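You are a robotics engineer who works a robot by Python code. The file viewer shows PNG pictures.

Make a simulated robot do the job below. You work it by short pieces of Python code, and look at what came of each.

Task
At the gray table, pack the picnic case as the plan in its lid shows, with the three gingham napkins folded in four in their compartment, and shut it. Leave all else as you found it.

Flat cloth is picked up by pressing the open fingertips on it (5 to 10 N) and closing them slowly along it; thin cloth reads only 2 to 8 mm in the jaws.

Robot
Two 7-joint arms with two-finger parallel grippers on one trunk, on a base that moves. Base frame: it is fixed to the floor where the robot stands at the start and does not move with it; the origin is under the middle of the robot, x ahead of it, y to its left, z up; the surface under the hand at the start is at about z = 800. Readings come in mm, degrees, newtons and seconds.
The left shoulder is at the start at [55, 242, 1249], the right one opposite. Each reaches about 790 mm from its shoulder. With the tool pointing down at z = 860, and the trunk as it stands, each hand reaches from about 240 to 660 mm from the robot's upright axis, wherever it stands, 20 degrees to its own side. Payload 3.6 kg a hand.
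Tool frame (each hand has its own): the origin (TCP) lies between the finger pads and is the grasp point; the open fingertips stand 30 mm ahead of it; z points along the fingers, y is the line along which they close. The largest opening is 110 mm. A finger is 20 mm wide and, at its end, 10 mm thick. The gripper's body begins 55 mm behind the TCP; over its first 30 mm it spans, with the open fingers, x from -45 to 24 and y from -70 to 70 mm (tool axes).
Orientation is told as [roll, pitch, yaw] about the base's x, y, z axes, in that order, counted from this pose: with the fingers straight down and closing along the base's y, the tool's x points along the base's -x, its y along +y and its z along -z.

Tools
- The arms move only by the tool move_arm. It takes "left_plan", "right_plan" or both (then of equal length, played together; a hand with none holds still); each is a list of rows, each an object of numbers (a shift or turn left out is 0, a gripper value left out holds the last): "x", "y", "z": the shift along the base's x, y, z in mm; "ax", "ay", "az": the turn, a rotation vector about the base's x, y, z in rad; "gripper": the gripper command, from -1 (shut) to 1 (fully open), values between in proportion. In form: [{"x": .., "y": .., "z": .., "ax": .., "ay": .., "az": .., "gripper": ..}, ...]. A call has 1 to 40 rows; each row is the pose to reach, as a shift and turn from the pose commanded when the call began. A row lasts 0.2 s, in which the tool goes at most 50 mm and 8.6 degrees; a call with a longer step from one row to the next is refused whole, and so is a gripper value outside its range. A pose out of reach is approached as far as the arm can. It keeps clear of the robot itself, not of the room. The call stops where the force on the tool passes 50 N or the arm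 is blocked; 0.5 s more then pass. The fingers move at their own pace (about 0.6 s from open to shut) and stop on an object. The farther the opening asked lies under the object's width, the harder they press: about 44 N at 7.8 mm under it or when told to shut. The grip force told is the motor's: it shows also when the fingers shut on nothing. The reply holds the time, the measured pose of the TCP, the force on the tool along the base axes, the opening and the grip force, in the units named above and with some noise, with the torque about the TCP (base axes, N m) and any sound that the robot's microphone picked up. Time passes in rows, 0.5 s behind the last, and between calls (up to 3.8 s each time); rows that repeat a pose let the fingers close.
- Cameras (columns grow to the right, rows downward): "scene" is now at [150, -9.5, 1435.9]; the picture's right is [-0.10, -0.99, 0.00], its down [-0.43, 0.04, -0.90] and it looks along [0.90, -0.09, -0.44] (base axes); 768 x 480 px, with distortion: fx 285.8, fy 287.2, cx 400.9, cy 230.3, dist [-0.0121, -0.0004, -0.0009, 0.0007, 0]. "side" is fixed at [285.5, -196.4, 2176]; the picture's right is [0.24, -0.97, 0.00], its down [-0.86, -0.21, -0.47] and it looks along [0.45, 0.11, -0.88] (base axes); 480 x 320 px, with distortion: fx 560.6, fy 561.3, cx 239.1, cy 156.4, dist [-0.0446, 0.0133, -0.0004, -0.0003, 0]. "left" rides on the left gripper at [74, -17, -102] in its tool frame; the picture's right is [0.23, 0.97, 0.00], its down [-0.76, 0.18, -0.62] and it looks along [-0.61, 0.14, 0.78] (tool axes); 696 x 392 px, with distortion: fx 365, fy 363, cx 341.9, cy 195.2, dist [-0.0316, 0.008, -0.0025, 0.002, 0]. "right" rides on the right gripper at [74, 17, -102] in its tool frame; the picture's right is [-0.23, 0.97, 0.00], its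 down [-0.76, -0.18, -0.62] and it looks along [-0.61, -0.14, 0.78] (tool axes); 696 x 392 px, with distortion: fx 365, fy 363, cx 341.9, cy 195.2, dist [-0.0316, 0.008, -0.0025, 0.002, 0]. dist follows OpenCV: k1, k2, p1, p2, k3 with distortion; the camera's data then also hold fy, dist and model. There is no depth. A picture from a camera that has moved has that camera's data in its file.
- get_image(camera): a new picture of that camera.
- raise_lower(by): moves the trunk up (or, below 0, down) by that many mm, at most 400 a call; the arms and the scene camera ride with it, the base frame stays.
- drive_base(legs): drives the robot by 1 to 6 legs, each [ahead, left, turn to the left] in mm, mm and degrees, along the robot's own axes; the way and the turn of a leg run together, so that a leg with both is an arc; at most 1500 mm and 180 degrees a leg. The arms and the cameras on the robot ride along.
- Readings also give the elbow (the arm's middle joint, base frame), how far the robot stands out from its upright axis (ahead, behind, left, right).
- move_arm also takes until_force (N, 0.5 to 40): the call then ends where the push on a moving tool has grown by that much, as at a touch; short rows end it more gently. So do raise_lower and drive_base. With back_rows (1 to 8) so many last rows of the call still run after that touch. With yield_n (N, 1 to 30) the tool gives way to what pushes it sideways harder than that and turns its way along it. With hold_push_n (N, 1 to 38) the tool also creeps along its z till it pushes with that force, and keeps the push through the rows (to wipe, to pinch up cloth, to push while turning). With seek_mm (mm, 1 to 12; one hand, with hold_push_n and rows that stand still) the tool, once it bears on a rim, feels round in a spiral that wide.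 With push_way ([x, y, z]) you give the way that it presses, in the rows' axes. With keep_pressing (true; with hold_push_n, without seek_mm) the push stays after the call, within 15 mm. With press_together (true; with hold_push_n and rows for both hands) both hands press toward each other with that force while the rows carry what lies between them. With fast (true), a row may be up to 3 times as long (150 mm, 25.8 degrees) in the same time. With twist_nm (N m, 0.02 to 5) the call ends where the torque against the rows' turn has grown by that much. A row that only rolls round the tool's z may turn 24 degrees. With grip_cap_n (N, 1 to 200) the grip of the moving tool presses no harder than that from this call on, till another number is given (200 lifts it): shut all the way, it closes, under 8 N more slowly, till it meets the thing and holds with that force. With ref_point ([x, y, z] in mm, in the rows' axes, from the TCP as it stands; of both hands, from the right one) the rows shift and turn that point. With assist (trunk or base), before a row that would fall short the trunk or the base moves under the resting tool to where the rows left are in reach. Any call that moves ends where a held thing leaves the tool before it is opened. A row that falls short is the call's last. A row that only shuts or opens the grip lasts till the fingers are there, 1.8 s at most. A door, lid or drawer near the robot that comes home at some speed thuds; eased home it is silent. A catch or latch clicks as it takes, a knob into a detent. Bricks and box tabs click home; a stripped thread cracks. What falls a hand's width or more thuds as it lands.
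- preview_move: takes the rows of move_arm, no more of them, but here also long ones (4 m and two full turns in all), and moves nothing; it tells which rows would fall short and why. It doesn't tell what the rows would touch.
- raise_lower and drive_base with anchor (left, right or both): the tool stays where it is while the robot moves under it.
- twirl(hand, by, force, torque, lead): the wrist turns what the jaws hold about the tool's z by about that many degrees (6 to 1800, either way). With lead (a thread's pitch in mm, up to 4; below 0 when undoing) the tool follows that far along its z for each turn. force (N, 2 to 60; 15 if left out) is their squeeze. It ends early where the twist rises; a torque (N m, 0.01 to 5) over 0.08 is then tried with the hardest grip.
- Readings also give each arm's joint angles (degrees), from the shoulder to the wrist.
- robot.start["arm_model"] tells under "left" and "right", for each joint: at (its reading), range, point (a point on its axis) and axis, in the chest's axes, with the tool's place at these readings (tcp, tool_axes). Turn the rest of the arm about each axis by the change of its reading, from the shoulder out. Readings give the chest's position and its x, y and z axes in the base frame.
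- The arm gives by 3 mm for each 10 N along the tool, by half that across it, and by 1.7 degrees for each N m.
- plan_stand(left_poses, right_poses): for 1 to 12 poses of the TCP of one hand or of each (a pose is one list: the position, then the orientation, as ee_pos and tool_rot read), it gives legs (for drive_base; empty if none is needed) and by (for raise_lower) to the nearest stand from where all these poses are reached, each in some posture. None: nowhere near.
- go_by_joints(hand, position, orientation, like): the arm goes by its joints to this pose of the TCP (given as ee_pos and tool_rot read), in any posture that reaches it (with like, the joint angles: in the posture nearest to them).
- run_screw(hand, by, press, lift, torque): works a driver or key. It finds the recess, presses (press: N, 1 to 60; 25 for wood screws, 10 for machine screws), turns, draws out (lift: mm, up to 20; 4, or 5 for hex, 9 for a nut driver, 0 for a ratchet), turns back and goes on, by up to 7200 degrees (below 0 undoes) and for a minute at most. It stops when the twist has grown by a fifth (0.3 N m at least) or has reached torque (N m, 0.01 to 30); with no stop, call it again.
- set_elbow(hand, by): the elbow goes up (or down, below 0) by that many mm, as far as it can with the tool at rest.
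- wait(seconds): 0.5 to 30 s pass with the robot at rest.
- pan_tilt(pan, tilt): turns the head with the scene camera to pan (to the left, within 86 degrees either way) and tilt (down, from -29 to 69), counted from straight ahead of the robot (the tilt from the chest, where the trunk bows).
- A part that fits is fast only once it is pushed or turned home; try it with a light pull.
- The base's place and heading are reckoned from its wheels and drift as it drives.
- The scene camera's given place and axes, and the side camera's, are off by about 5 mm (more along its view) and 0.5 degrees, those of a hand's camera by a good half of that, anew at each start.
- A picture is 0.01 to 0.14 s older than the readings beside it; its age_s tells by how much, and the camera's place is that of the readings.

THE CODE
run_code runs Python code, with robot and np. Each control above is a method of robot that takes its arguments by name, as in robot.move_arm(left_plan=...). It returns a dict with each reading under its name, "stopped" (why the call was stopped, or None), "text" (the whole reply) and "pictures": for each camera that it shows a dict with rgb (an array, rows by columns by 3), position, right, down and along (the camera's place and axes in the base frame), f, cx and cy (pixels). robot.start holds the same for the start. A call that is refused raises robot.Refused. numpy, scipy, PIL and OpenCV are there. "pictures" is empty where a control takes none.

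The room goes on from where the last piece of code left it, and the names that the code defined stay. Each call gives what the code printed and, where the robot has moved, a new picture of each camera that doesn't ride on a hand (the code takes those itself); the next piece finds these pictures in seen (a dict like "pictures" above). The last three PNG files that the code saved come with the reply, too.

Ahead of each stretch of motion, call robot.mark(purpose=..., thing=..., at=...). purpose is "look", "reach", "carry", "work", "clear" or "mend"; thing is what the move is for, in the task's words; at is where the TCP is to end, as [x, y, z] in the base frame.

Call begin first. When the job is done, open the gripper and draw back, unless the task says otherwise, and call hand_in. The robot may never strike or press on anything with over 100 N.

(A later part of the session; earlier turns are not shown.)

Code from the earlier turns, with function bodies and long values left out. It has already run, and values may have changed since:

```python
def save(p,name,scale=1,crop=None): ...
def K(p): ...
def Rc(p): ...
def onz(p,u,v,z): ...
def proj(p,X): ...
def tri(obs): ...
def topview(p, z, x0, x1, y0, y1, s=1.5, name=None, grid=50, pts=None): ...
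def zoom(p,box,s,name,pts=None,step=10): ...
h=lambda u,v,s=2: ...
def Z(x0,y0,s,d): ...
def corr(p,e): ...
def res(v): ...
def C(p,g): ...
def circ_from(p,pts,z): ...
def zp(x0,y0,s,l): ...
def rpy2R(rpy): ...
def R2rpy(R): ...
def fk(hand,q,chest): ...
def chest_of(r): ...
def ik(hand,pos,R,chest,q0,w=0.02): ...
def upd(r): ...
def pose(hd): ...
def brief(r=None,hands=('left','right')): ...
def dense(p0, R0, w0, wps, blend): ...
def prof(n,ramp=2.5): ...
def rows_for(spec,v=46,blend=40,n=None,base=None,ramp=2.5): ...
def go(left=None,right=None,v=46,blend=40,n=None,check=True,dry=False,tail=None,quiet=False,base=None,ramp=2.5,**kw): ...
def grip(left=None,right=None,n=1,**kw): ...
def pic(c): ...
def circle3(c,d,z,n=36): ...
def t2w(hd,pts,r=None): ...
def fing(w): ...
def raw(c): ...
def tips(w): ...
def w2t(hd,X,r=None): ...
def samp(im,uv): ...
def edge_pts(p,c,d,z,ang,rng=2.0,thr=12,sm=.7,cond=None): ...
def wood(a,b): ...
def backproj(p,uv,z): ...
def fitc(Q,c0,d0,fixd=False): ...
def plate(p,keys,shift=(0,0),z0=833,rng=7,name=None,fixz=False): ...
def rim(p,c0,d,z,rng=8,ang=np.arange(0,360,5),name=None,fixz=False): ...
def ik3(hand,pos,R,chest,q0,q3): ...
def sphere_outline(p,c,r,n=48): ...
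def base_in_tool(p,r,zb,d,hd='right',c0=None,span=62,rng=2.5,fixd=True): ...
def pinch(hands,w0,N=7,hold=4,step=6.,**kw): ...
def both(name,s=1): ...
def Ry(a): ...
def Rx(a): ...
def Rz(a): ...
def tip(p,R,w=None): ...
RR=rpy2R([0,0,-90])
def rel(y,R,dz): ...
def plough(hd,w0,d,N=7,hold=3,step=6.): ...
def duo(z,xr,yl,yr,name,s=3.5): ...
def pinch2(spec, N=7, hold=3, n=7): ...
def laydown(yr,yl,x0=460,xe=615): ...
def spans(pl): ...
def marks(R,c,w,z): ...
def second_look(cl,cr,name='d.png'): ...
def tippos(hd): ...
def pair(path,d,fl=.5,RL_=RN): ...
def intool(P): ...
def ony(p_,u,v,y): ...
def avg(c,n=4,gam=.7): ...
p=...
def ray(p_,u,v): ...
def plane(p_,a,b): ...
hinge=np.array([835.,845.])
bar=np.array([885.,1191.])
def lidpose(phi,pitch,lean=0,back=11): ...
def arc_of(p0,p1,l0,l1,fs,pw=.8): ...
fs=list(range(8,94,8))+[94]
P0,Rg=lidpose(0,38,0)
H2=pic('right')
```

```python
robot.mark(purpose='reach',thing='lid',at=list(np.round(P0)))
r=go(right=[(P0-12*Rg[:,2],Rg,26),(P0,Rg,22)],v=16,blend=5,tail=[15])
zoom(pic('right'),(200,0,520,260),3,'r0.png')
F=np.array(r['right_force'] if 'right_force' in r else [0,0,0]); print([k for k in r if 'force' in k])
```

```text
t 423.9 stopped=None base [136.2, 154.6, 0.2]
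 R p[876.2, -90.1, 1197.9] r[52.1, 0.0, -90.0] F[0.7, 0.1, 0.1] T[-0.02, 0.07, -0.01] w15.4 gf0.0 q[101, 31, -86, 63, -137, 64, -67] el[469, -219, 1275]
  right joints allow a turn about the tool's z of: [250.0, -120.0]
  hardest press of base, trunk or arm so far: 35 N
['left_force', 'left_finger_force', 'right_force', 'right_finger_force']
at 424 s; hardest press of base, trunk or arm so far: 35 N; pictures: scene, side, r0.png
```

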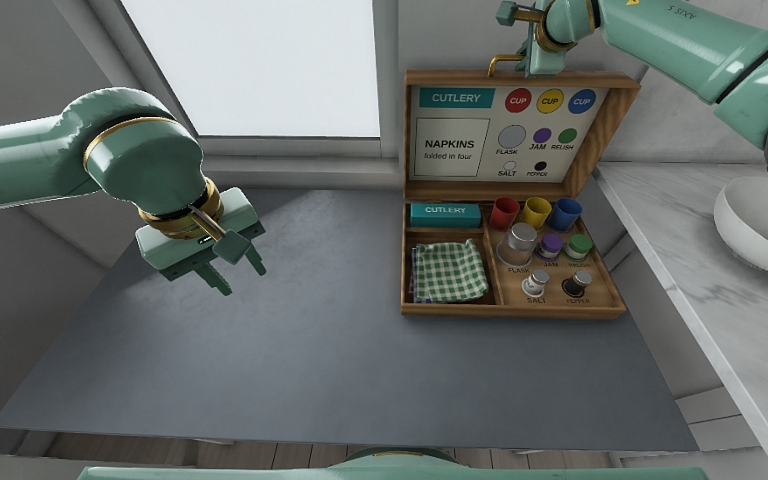

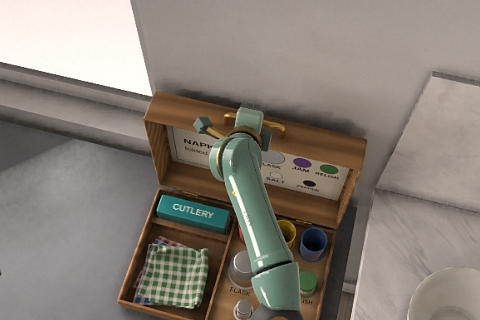

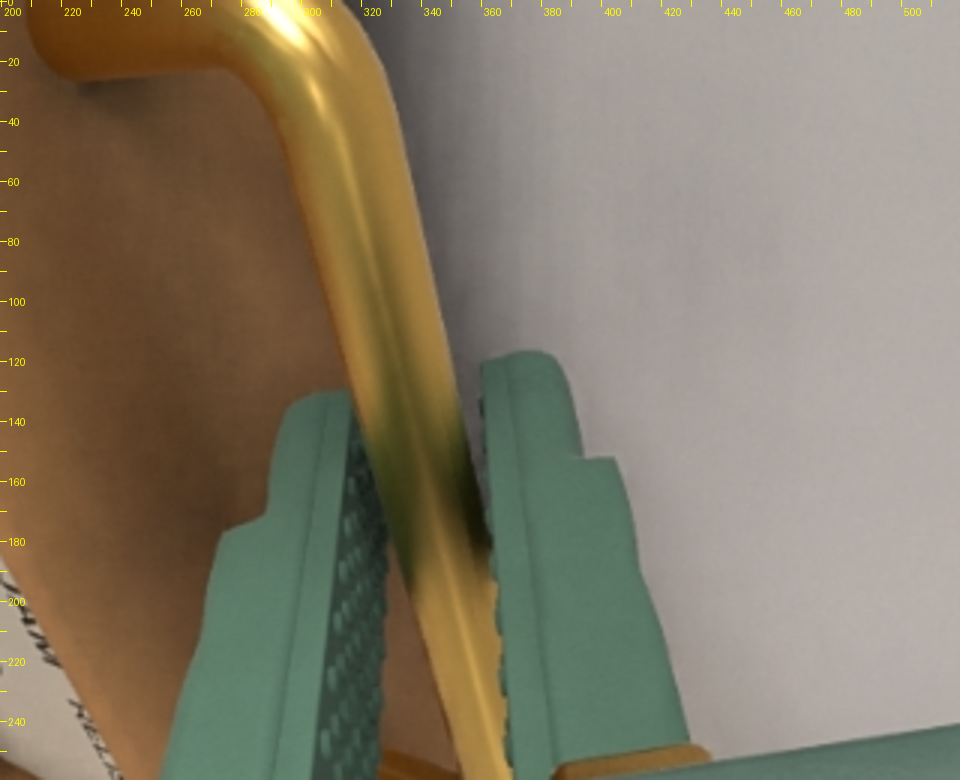

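```python
robot.mark(purpose='work',thing='lid',at=list(np.round(lidpose(92,50,20)[0])))
r=go(right=arc_of(38,50,0,20,range(5,51,5)),v=30,blend=10)
print([l for l in r['text'].split('\n') if 'sound' in l.lower() or 'hear' in l.lower()])
zoom(pic('right'),(200,0,520,260),3,'r0.png')
```

```text
t 427.1 stopped=None base [136.1, 154.6, 0.2]
 R p[593.9, -92.1, 1113.5] r[45.7, 9.9, -80.1] F[-0.8, 0.2, -0.4] T[0.01, 0.09, 0.02] w15.7 gf0.6 q[91, 75, -86, 136, -144, 68, -43] el[299, -377, 1240]
  right joints allow a turn about the tool's z of: [250.0, -150.0]
  hardest press of base, trunk or arm so far: 35 N
[]
at 427 s; hardest press of base, trunk or arm so far: 35 N; pictures: scene, side, r0.png
```

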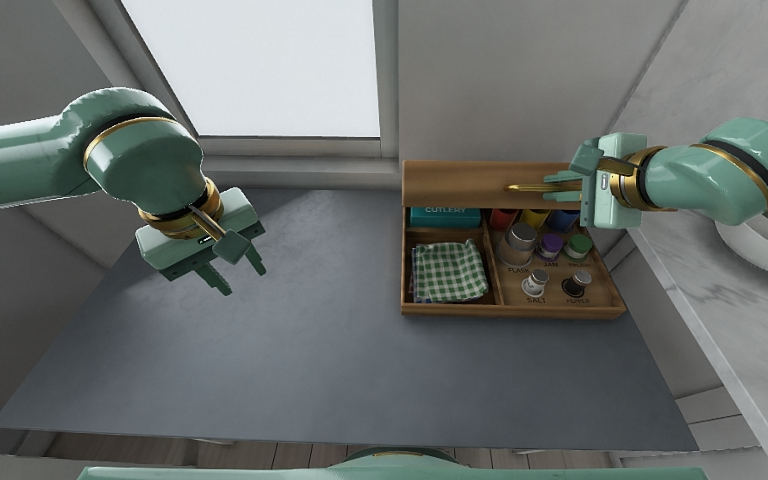

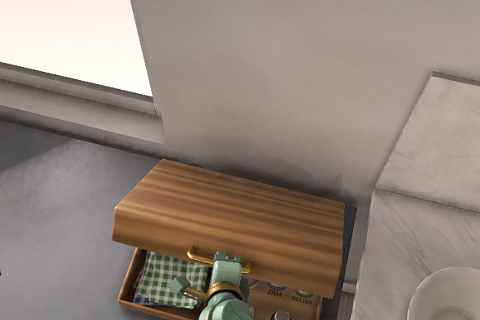

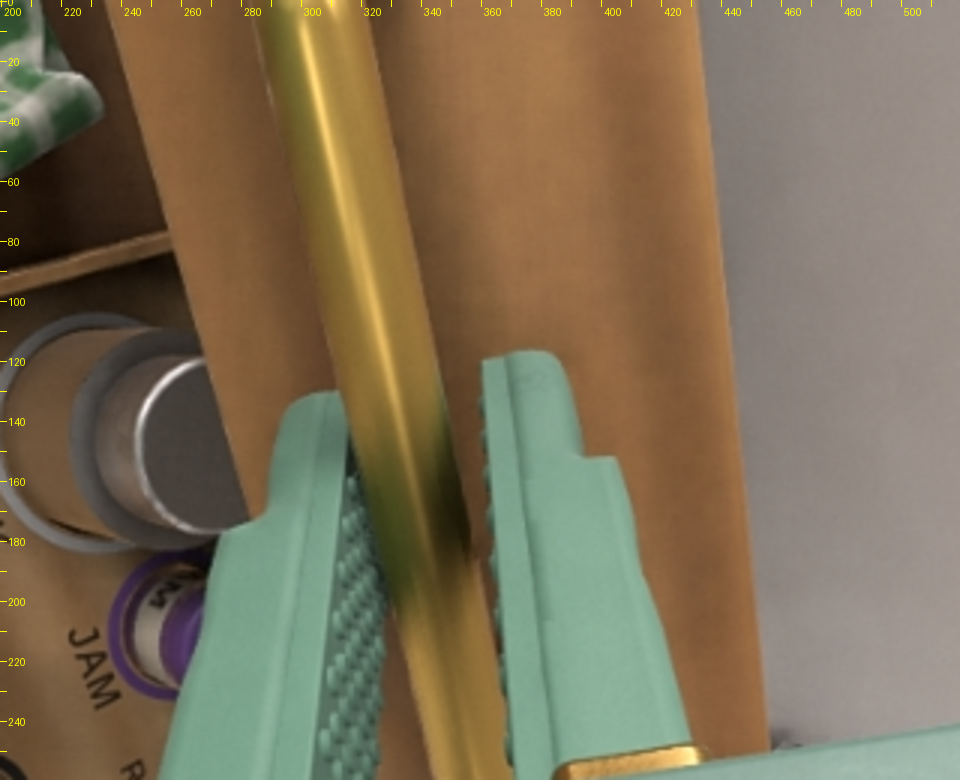

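```python
robot.mark(purpose='work',thing='lid',at=list(np.round(lidpose(92,50,20)[0])))
r=go(right=arc_of(38,50,0,20,[55,60,65,70,75,80,85]),v=26,blend=10)
zoom(pic('right'),(100,0,520,260),3,'r0.png'); zoom(pic('scene'),(380,200,660,360),4,'z1.png')
```

```text
t 430.4 stopped=None base [136.1, 154.6, 0.2]
 R p[488.2, -94.5, 933.3] r[42.6, 15.5, -76.2] F[0.1, -0.3, -1.5] T[-0.02, 0.15, 0.05] w15.7 gf1.3 q[-17, 59, -10, 138, -163, 56, -62] el[153, -350, 1086]
  right joints allow a turn about the tool's z of: [270.0, -110.0]
  hardest press of base, trunk or arm so far: 35 N
at 430 s; hardest press of base, trunk or arm so far: 35 N; pictures: scene, side, r0.png, z1.png
```

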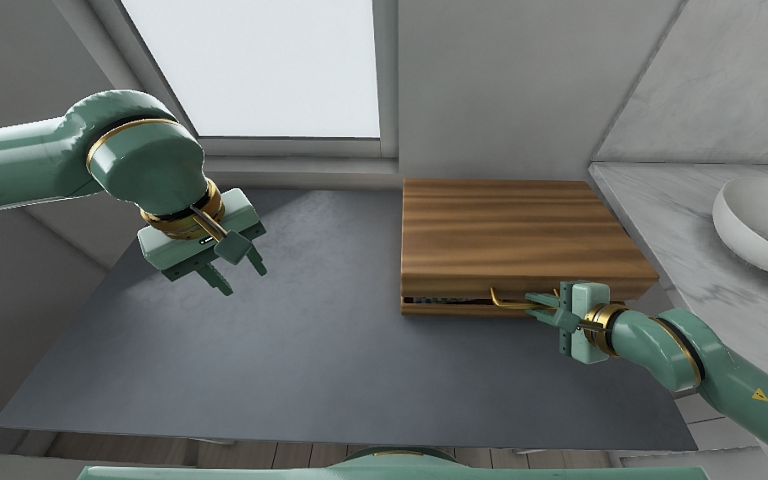

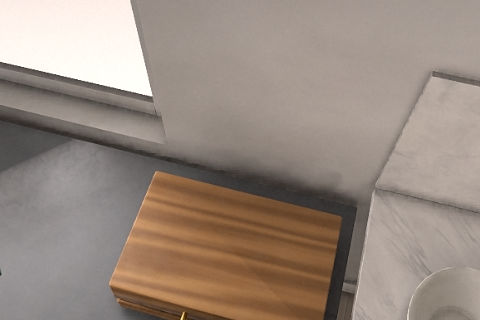

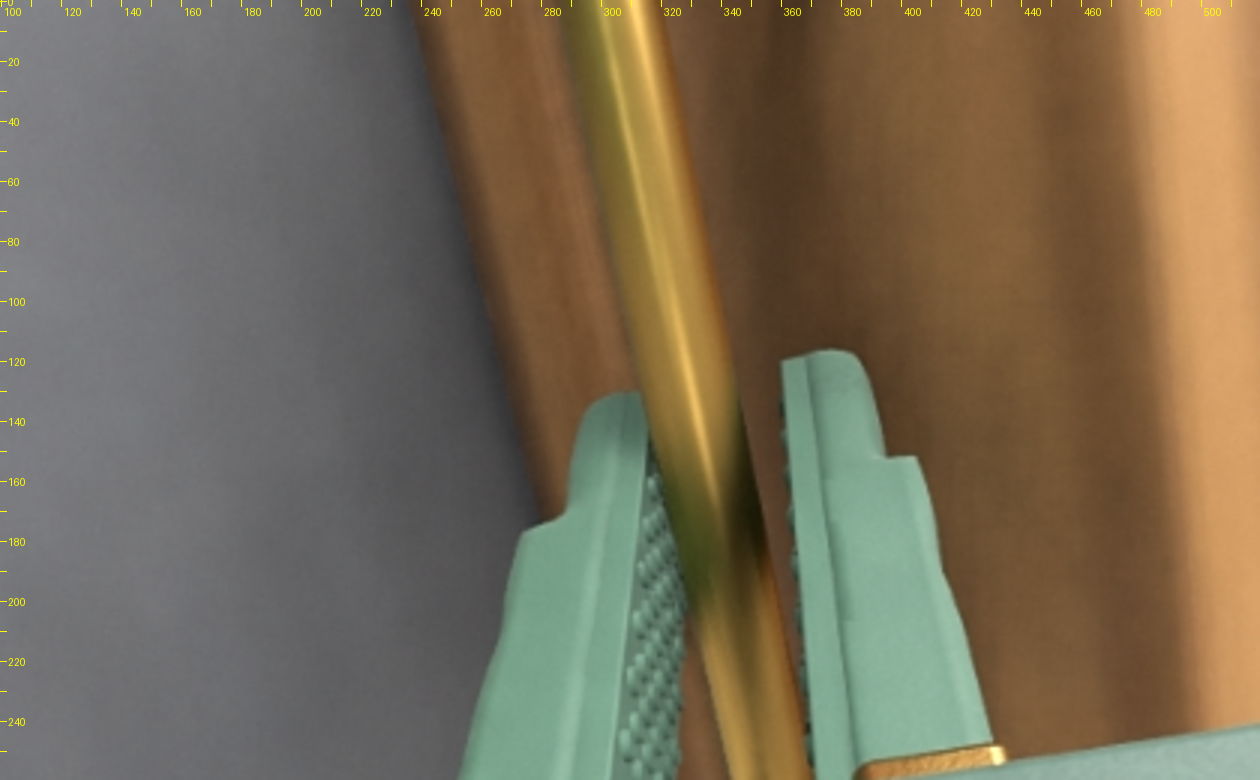

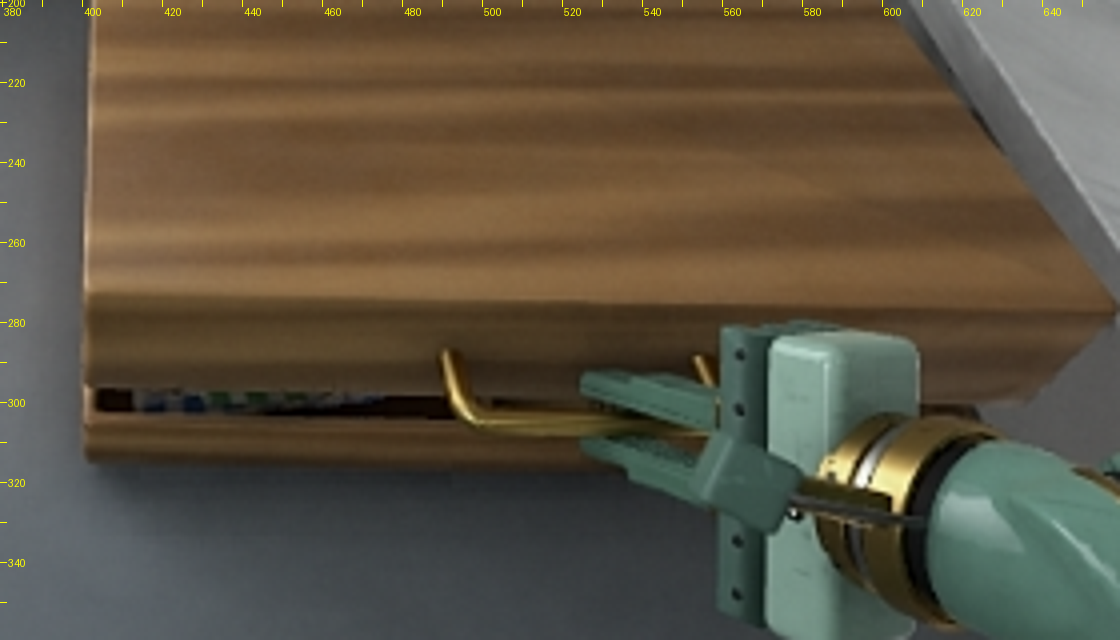

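```python
r=go(right=arc_of(38,50,0,20,[88,90,92,93.5]),v=6,blend=4,ramp=1,until_force=5)
print(r['text'][:700])
zoom(pic('right'),(100,0,520,260),3,'r0.png'); zoom(avg('scene',4,.8),(380,200,660,360),5,'z1.png')
```

```text
t 433.0 stopped=stopped in row 10 (right hand): the force on the tool changed by as much as was asked; the commanded pose now lies on the row's line, as far along as the tool got base [136.1, 154.6, 0.2]
 R p[482.0, -93.2, 892.4] r[41.9, 15.2, -76.9] F[1.9, 0.0, 1.1] T[-0.05, 0.06, -0.01] w15.7 gf0.9 q[-21, 45, -6, 133, -164, 58, -79] el[114, -301, 1034]
  right joints allow a turn about the tool's z of: [280.0, -100.0]
  hardest press of base, trunk or arm so far: 35 N
  stopped in row 10 (right hand): the force on the tool changed by as much as was asked; the commanded pose now lies on the row's line, as far along as the tool got
t: 433.0
left_ee_pos: [480.2, 380.8, 1075.3]
left_tool_rot: [-0.4, -0.1, 40.2]
left_force: [-0.1, 0.5, 0.0]
left_wrist_torque: [-0.09, 0.01, -0.02]
left_gripper_width: 39.0
left_finger_force: 0.1
left_joint angles: [99.2, 58.7, -90.2, 133.3, -122.5, 110.2, -100.9]
left_elbow: [373.9, 652.0, 1260.1]
right_ee_pos: [482.0, -93.2, 892.4]
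right_tool_rot: [41.9, 15.2, -76.9]
right_force: [1.9, 0.0, 1.1]
right_wrist_torque: [-0.05, 0.06, -0.01]
right_gripper_width: 15.7
right_finger_force: 0.9
right_joint angles: [-20.9, 44.7, -6.4, 133.4, -163.5, 58.0, -78.8]
right_elbow: [114.1, -301.0, 1034.1]
right joints allow a turn about the tool's z of: [280.0, -100.0]
trunk travel left (down, up): [-363.0,
at 433 s; hardest press of base, trunk or arm so far: 35 N; pictures: scene, side, r0.png, z1.png
```

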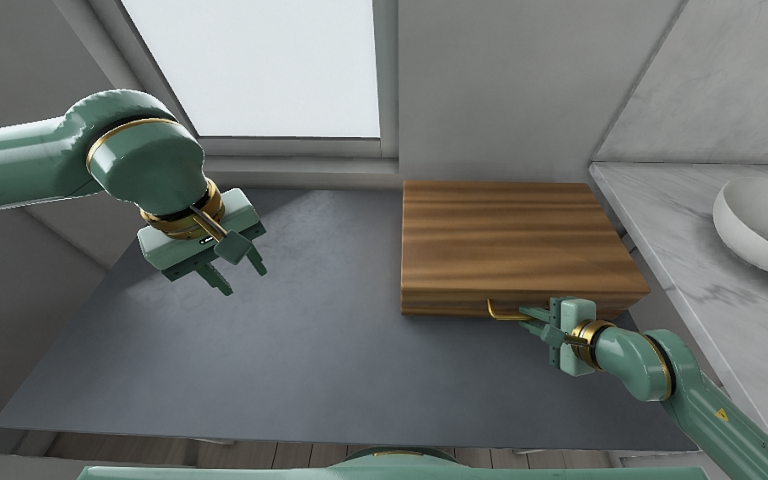

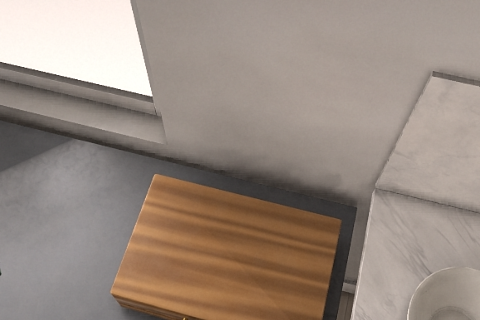

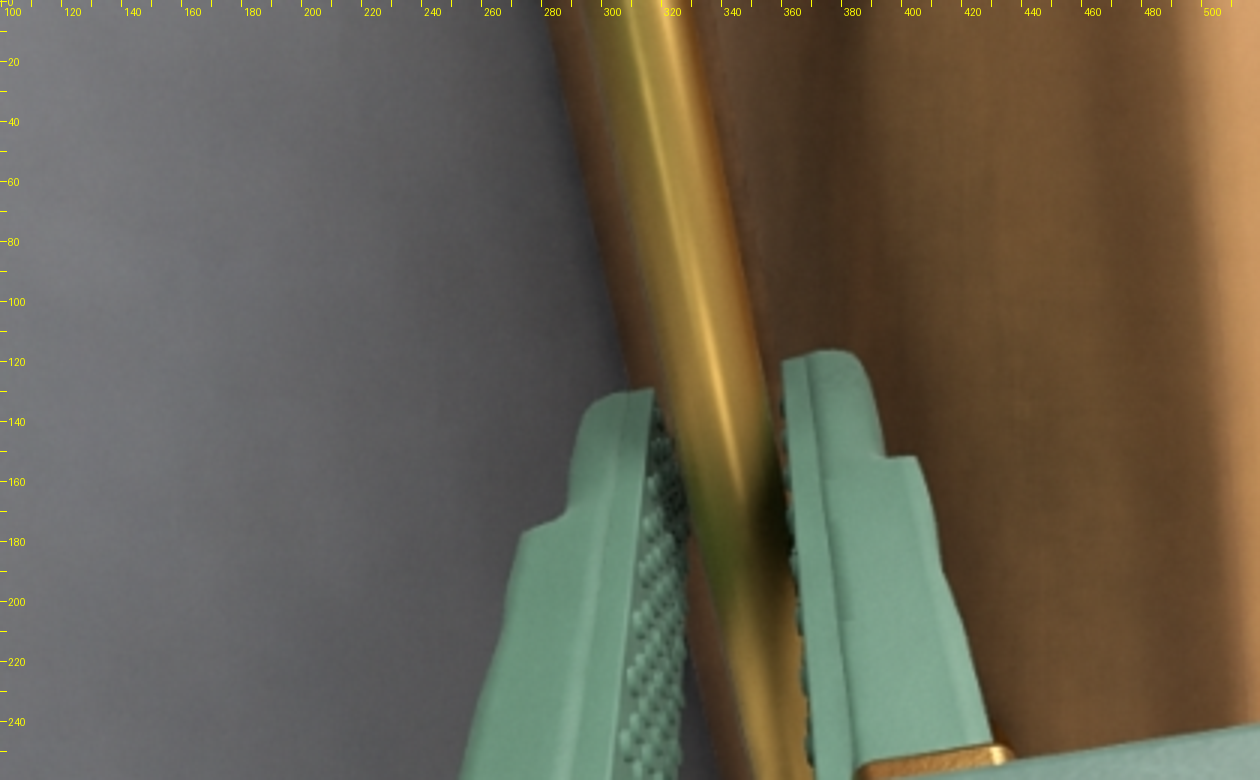

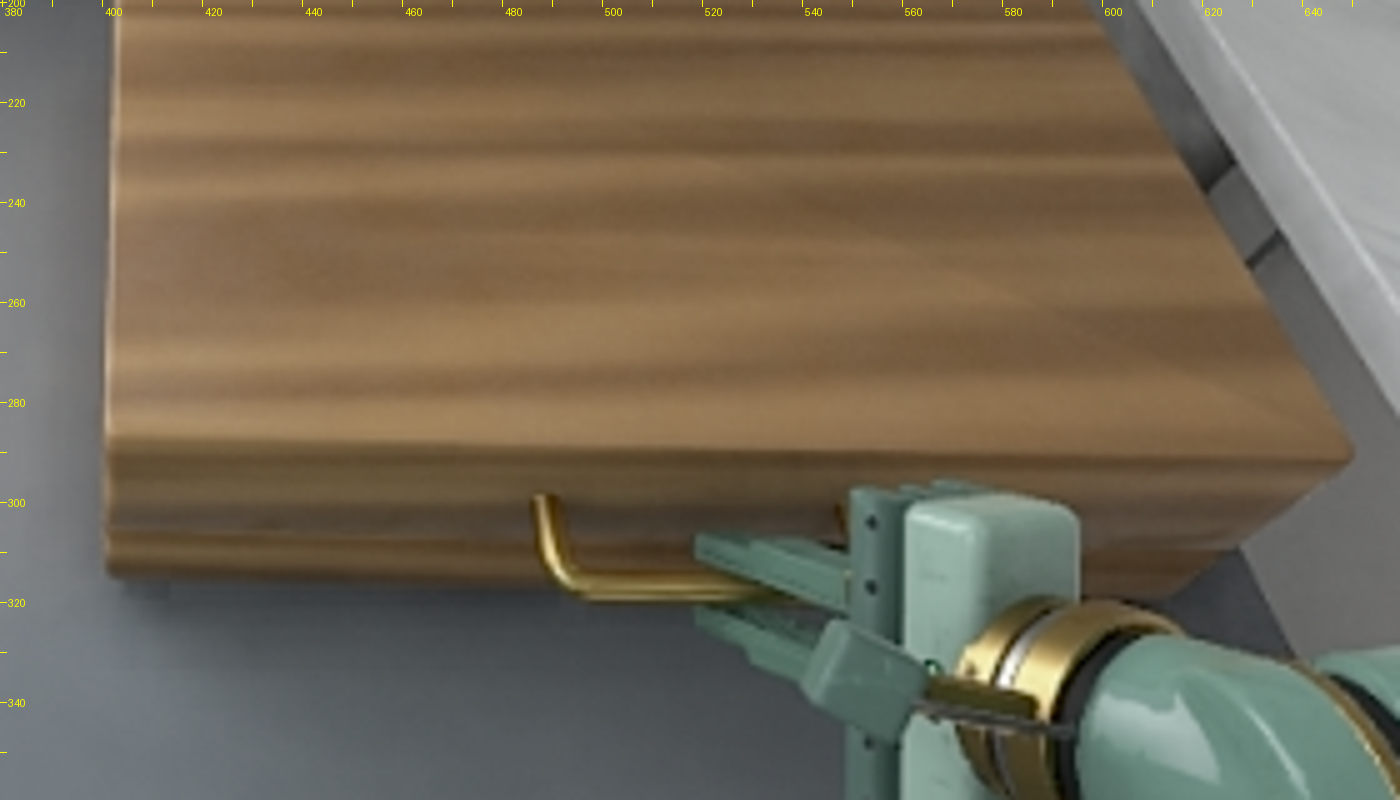

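```python
print(r['text'][700:])
pR,RRc=pose('right')
Rw=[(pR-4*RRc[:,2],RRc,24),(pR-34*RRc[:,2],Ry(-36)@Rx(20)@RR,28),([425,-135,1000],Ry(-10)@Rx(18)@RR,70)]
pv=go(right=Rw,v=26,blend=10,dry=True)
```

```text
400.0]
robot x, y, heading: [136.1, 154.6, 0.2]
stands out: [400.0, 290.0, 560.0, 540.0]
chest position: [168.1, 158.1, 1249.6]
chest axes: [[0.9953, 0.0014, -0.0973], [-0.0014, 1.0, -0.0001], [0.0973, 0.0002, 0.9953]]
head pan, tilt: [-0.1, 50.0]
hardest press of base, trunk or arm so far: 35 N
stopped in row 10 (right hand): the force on the tool changed by as much as was asked; the commanded pose now lies on the row's line, as far along as the tool got
10 rows: every row is in reach
at 433 s; hardest press of base, trunk or arm so far: 35 N; pictures: scene, side
```

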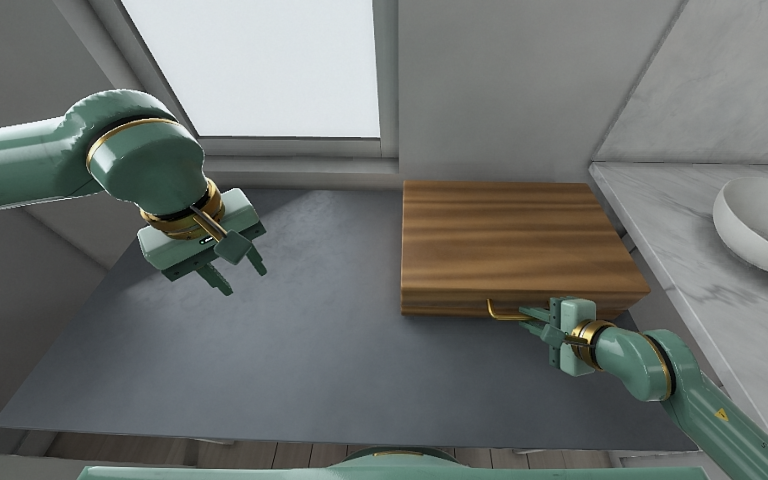

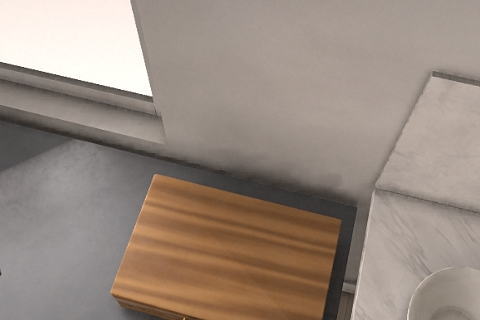

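```python
robot.mark(purpose='clear',thing='lid',at=[420,-135,1010])
Rw[-1]=([420,-135,1010],Ry(-10)@Rx(18)@RR,90)
r=go(right=Rw,v=26,blend=10)
p=avg('scene',4,.8); zoom(p,(380,160,680,350),4,'z1.png'); zoom(avg('side',4,.8),(90,160,360,320),5,'sd.png'); both('b.png')
```

```text
NOT MOVED: right hand would fall short: row 6, 7, 8, 9, 10 (row 6: joint 4 at its end (1 is at the shoulder); short by 16.0 mm and 4.0 degrees; the last pose is in reach with the trunk moved by 50.0 mm; with assist the robot looks for a place from which the rows are in reach)
Traceback (most recent call last):
  File "code179", line 4, in <module>
    r=go(right=Rw,v=26,blend=10)
  File "code11", line 62, in go
    print('NOT MOVED:',pv['text']);raise RuntimeError('short')
                                   ^^^^^^^^^^^^^^^^^^^^^^^^^^^
RuntimeError: short
at 433 s; hardest press of base, trunk or arm so far: 35 N; pictures: scene, side
```

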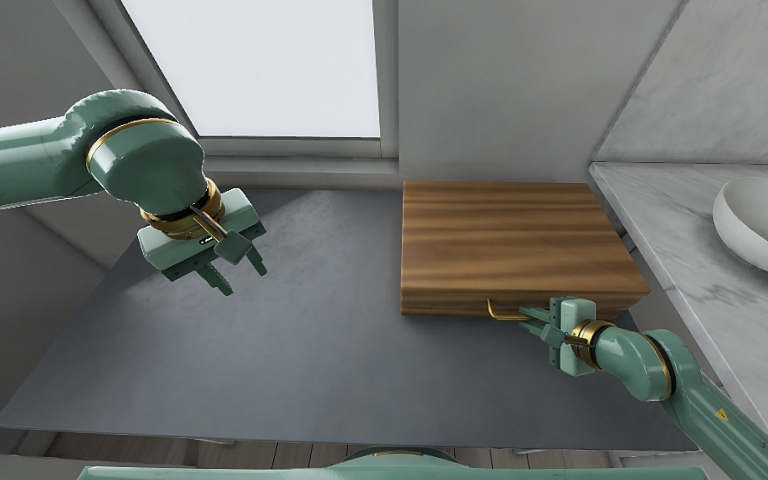

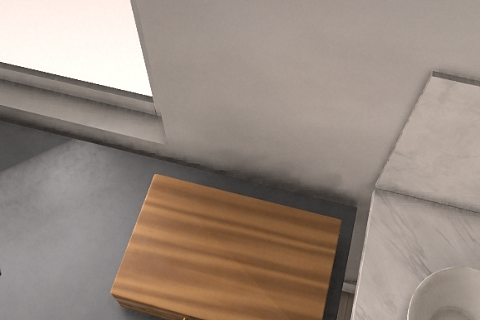

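```python
Rw=[(pR-4*RRc[:,2],RRc,24),(pR-34*RRc[:,2],Ry(-36)@Rx(20)@RR,28),([448,-130,985],Ry(-12)@Rx(20)@RR,55),([452,-140,1055],Ry(-3)@Rx(18)@RR,90)]
robot.mark(purpose='clear',thing='lid',at=[452,-140,1055])
r=go(right=Rw,v=28,blend=12)
p=avg('scene',4,.8); zoom(p,(380,160,680,350),4,'z1.png'); zoom(avg('side',4,.8),(90,160,360,320),5,'sd.png'); both('b.png')
```

```text
t 435.7 stopped=None base [136.1, 154.6, 0.2]
 R p[451.4, -140.4, 1054.5] r[3.2, 17.5, -89.0] F[0.7, 0.2, 0.0] T[-0.03, 0.09, 0.03] w89.6 gf0.0 q[15, 76, -6, 136, -120, 106, -75] el[229, -386, 1179]
  right joints allow a turn about the tool's z of: [280.0, -100.0]
  hardest press of base, trunk or arm so far: 35 N
at 436 s; hardest press of base, trunk or arm so far: 35 N; pictures: scene, side, z1.png, sd.png, b.png
```

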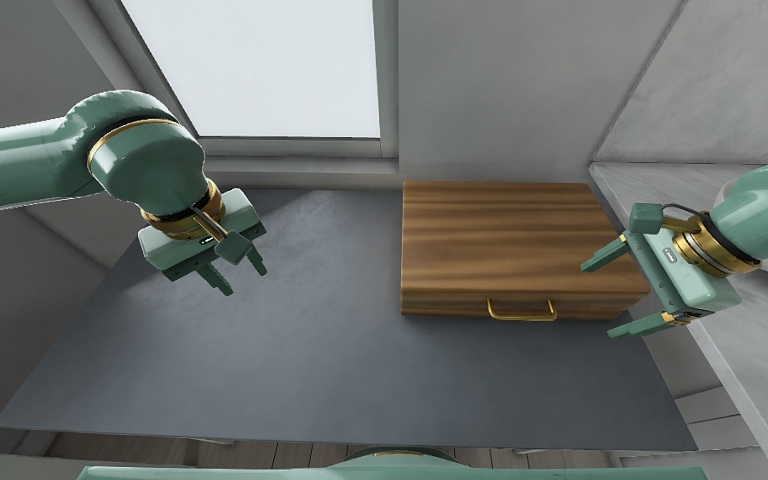

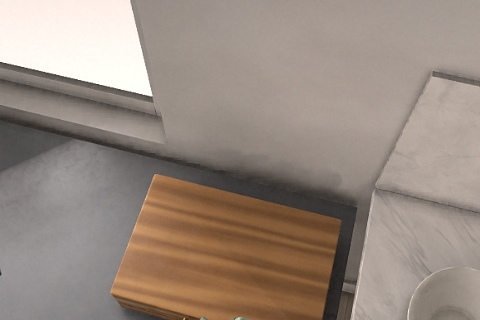

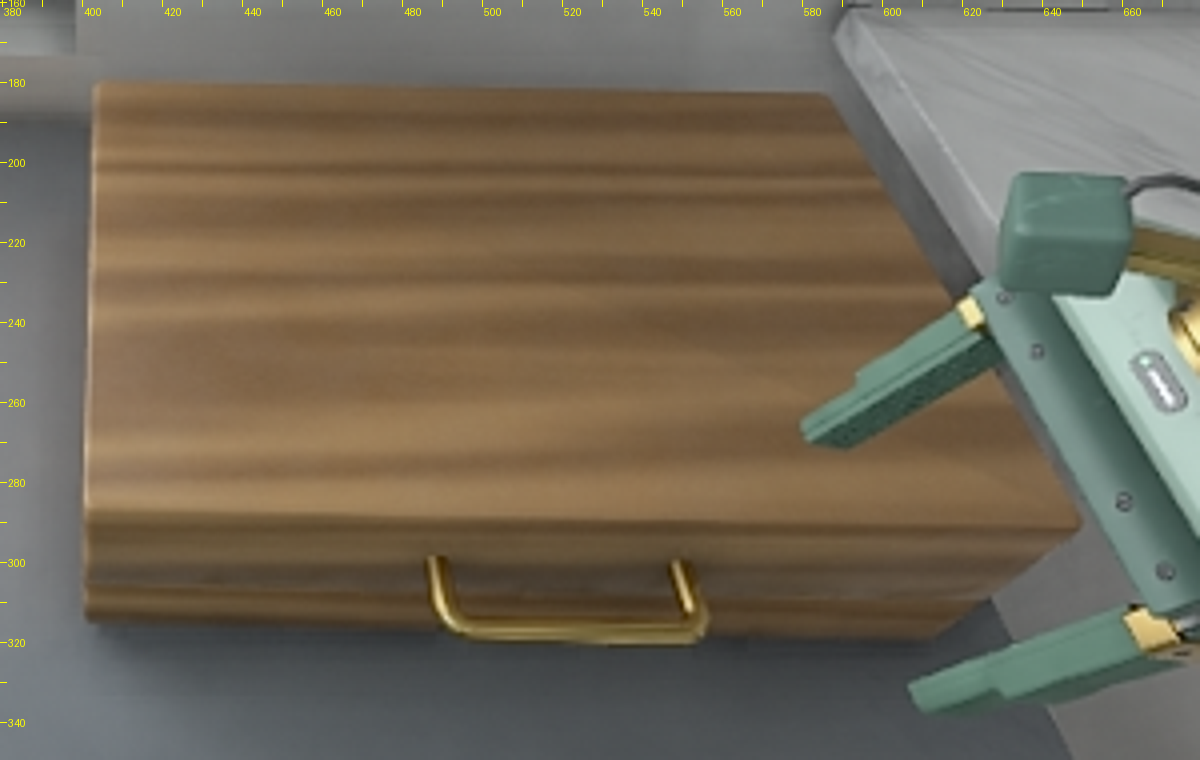

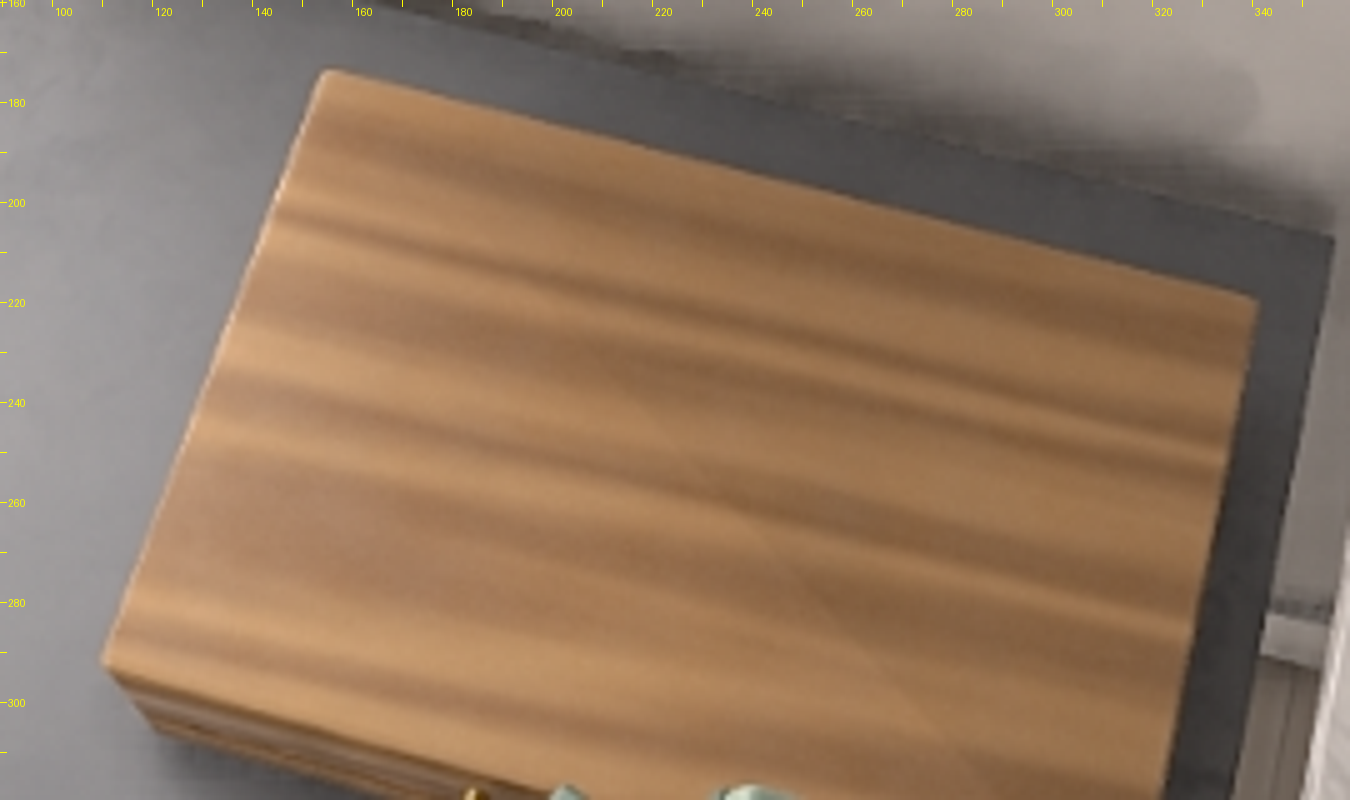

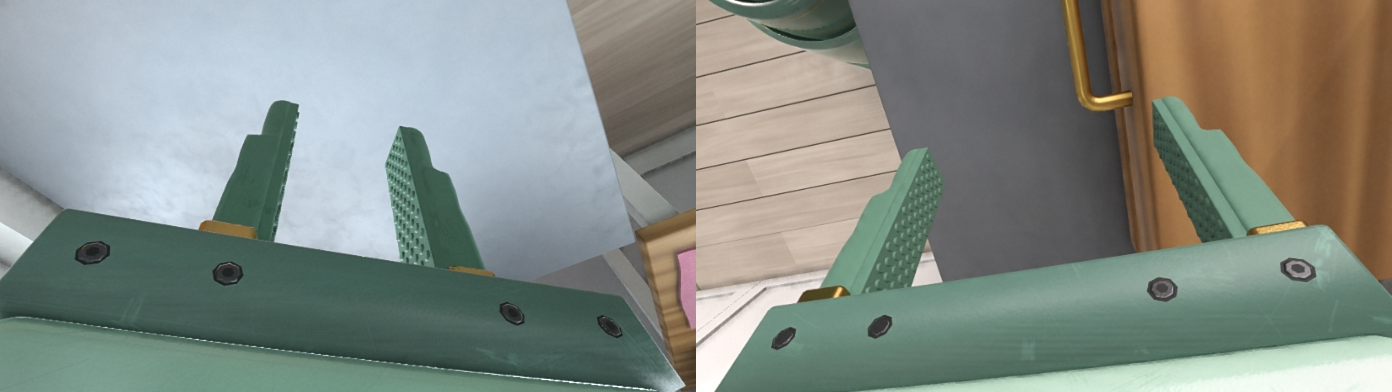

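```python
from PIL import Image
for cam in ["scene","side","right"]:
    r = robot.get_image(camera=cam)
    p = r["pictures"][cam]
    im = Image.fromarray(np.asarray(p["rgb"]).astype(np.uint8))
    s = 2 if cam!="side" else 3
    im = im.resize((im.width*s, im.height*s), Image.LANCZOS)
    im.save(f"final_{cam}.png")
print(r["text"][:1500])
```

```text
taken
at 436 s; hardest press of base, trunk or arm so far: 35 N; pictures: final_scene.png, final_side.png, final_right.png
```

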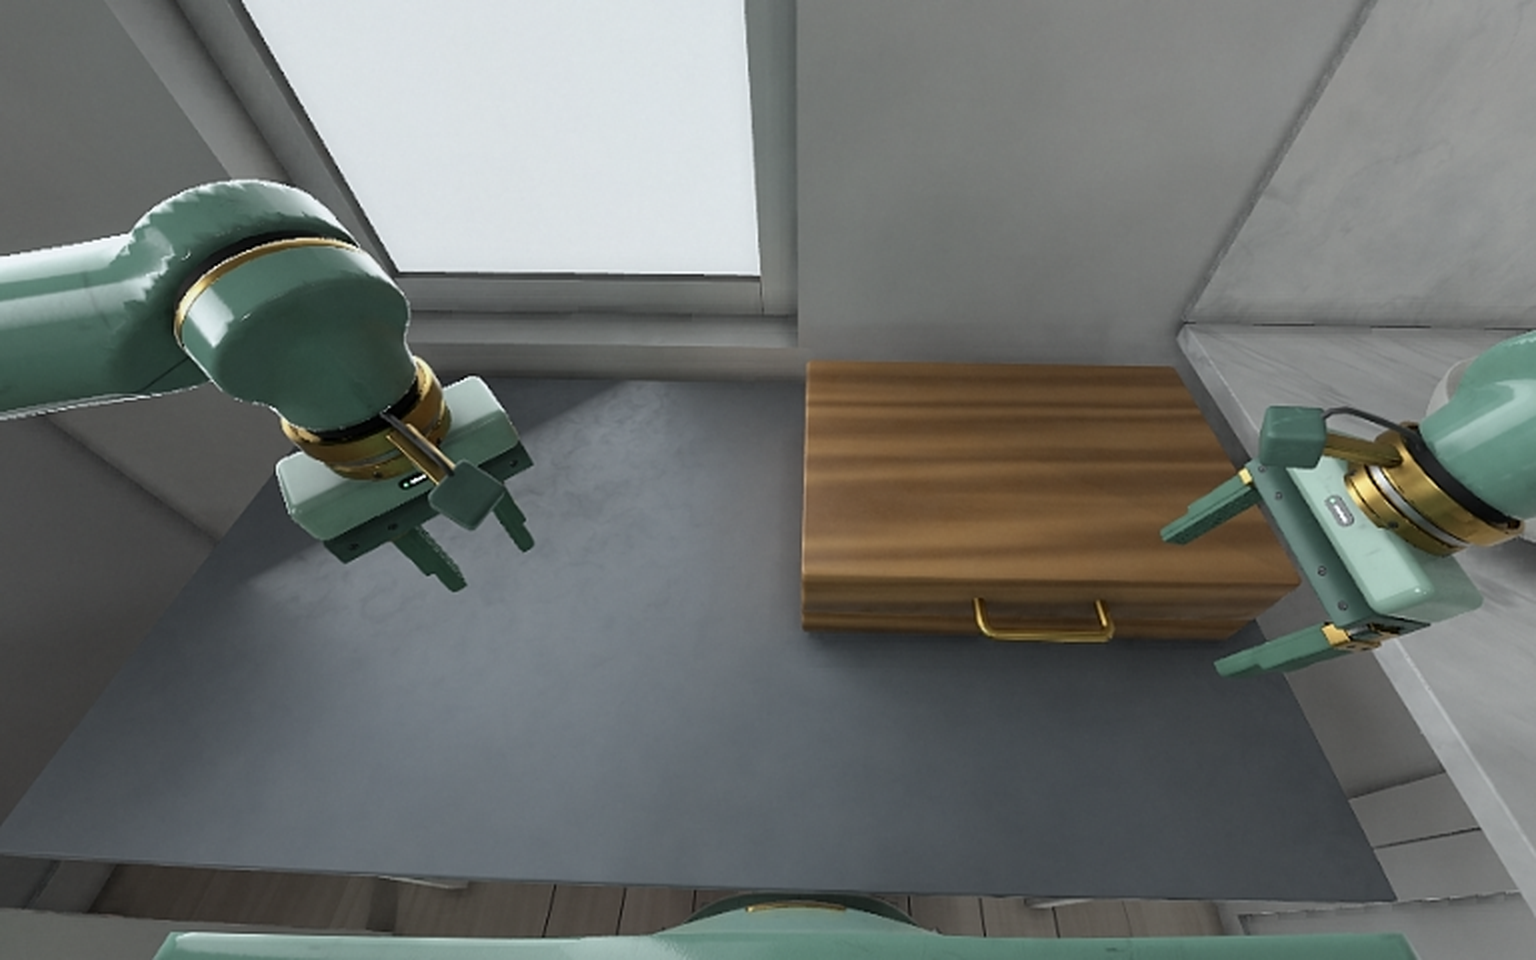

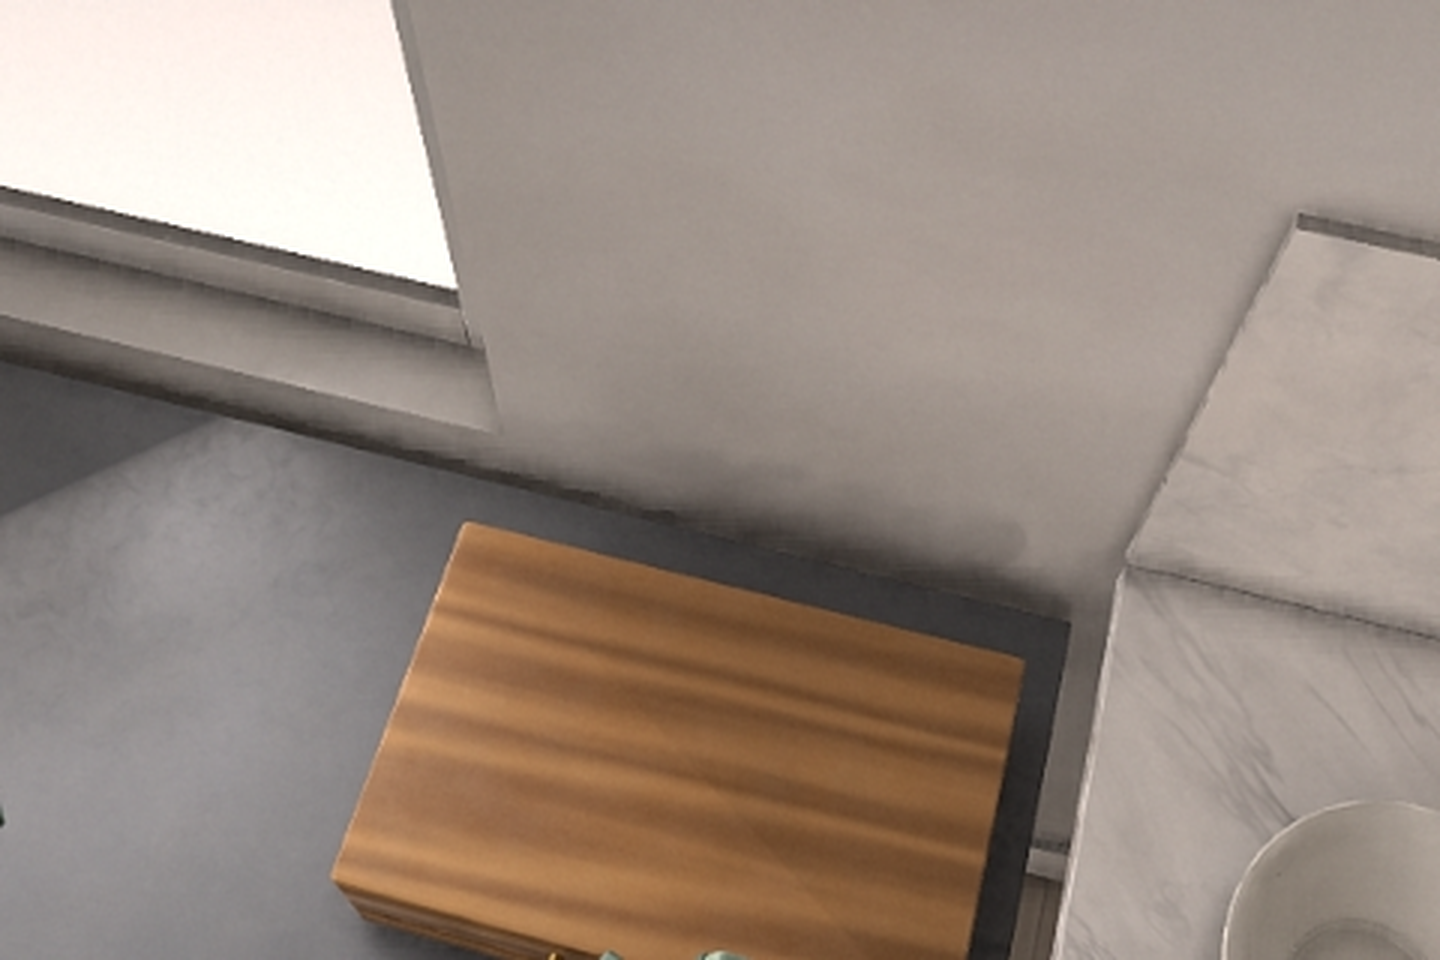

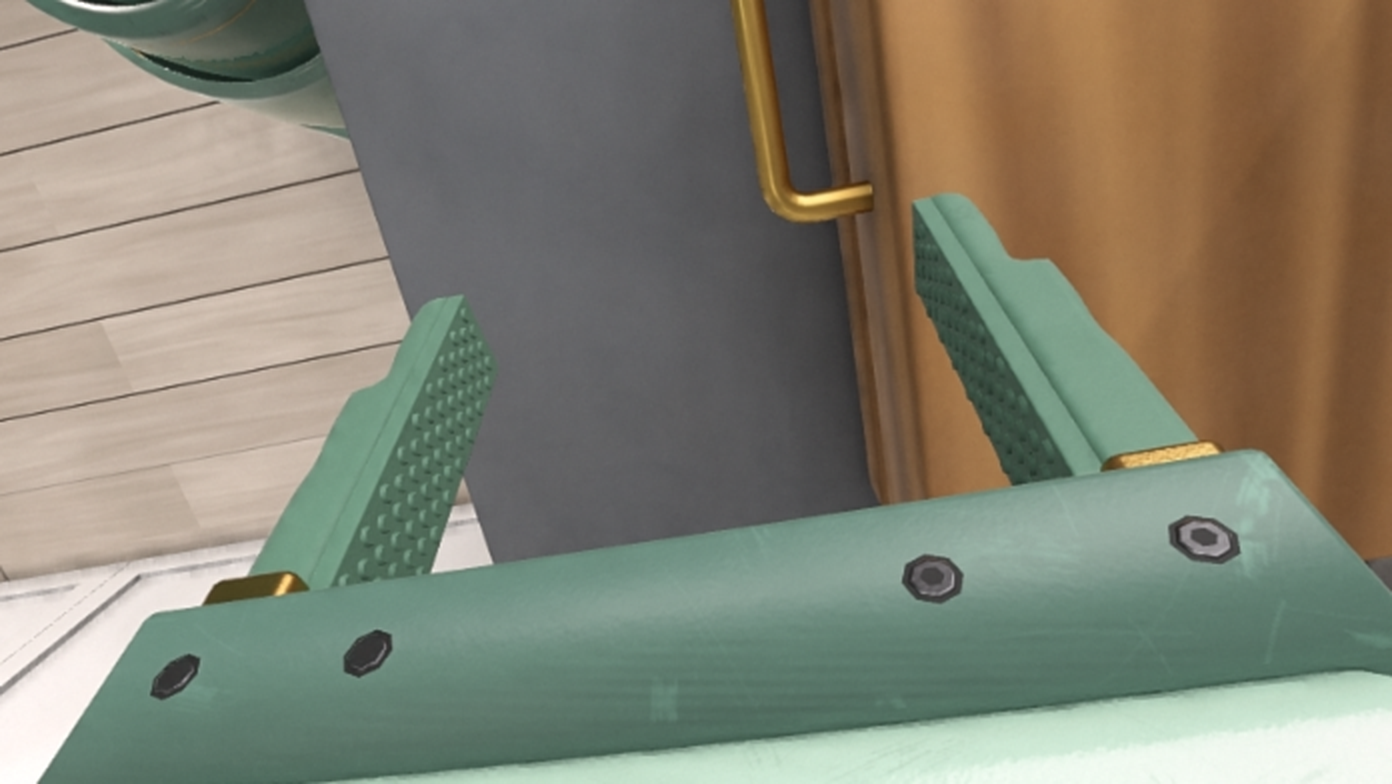

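Request:
hand_in()

```text
Handed in.
```

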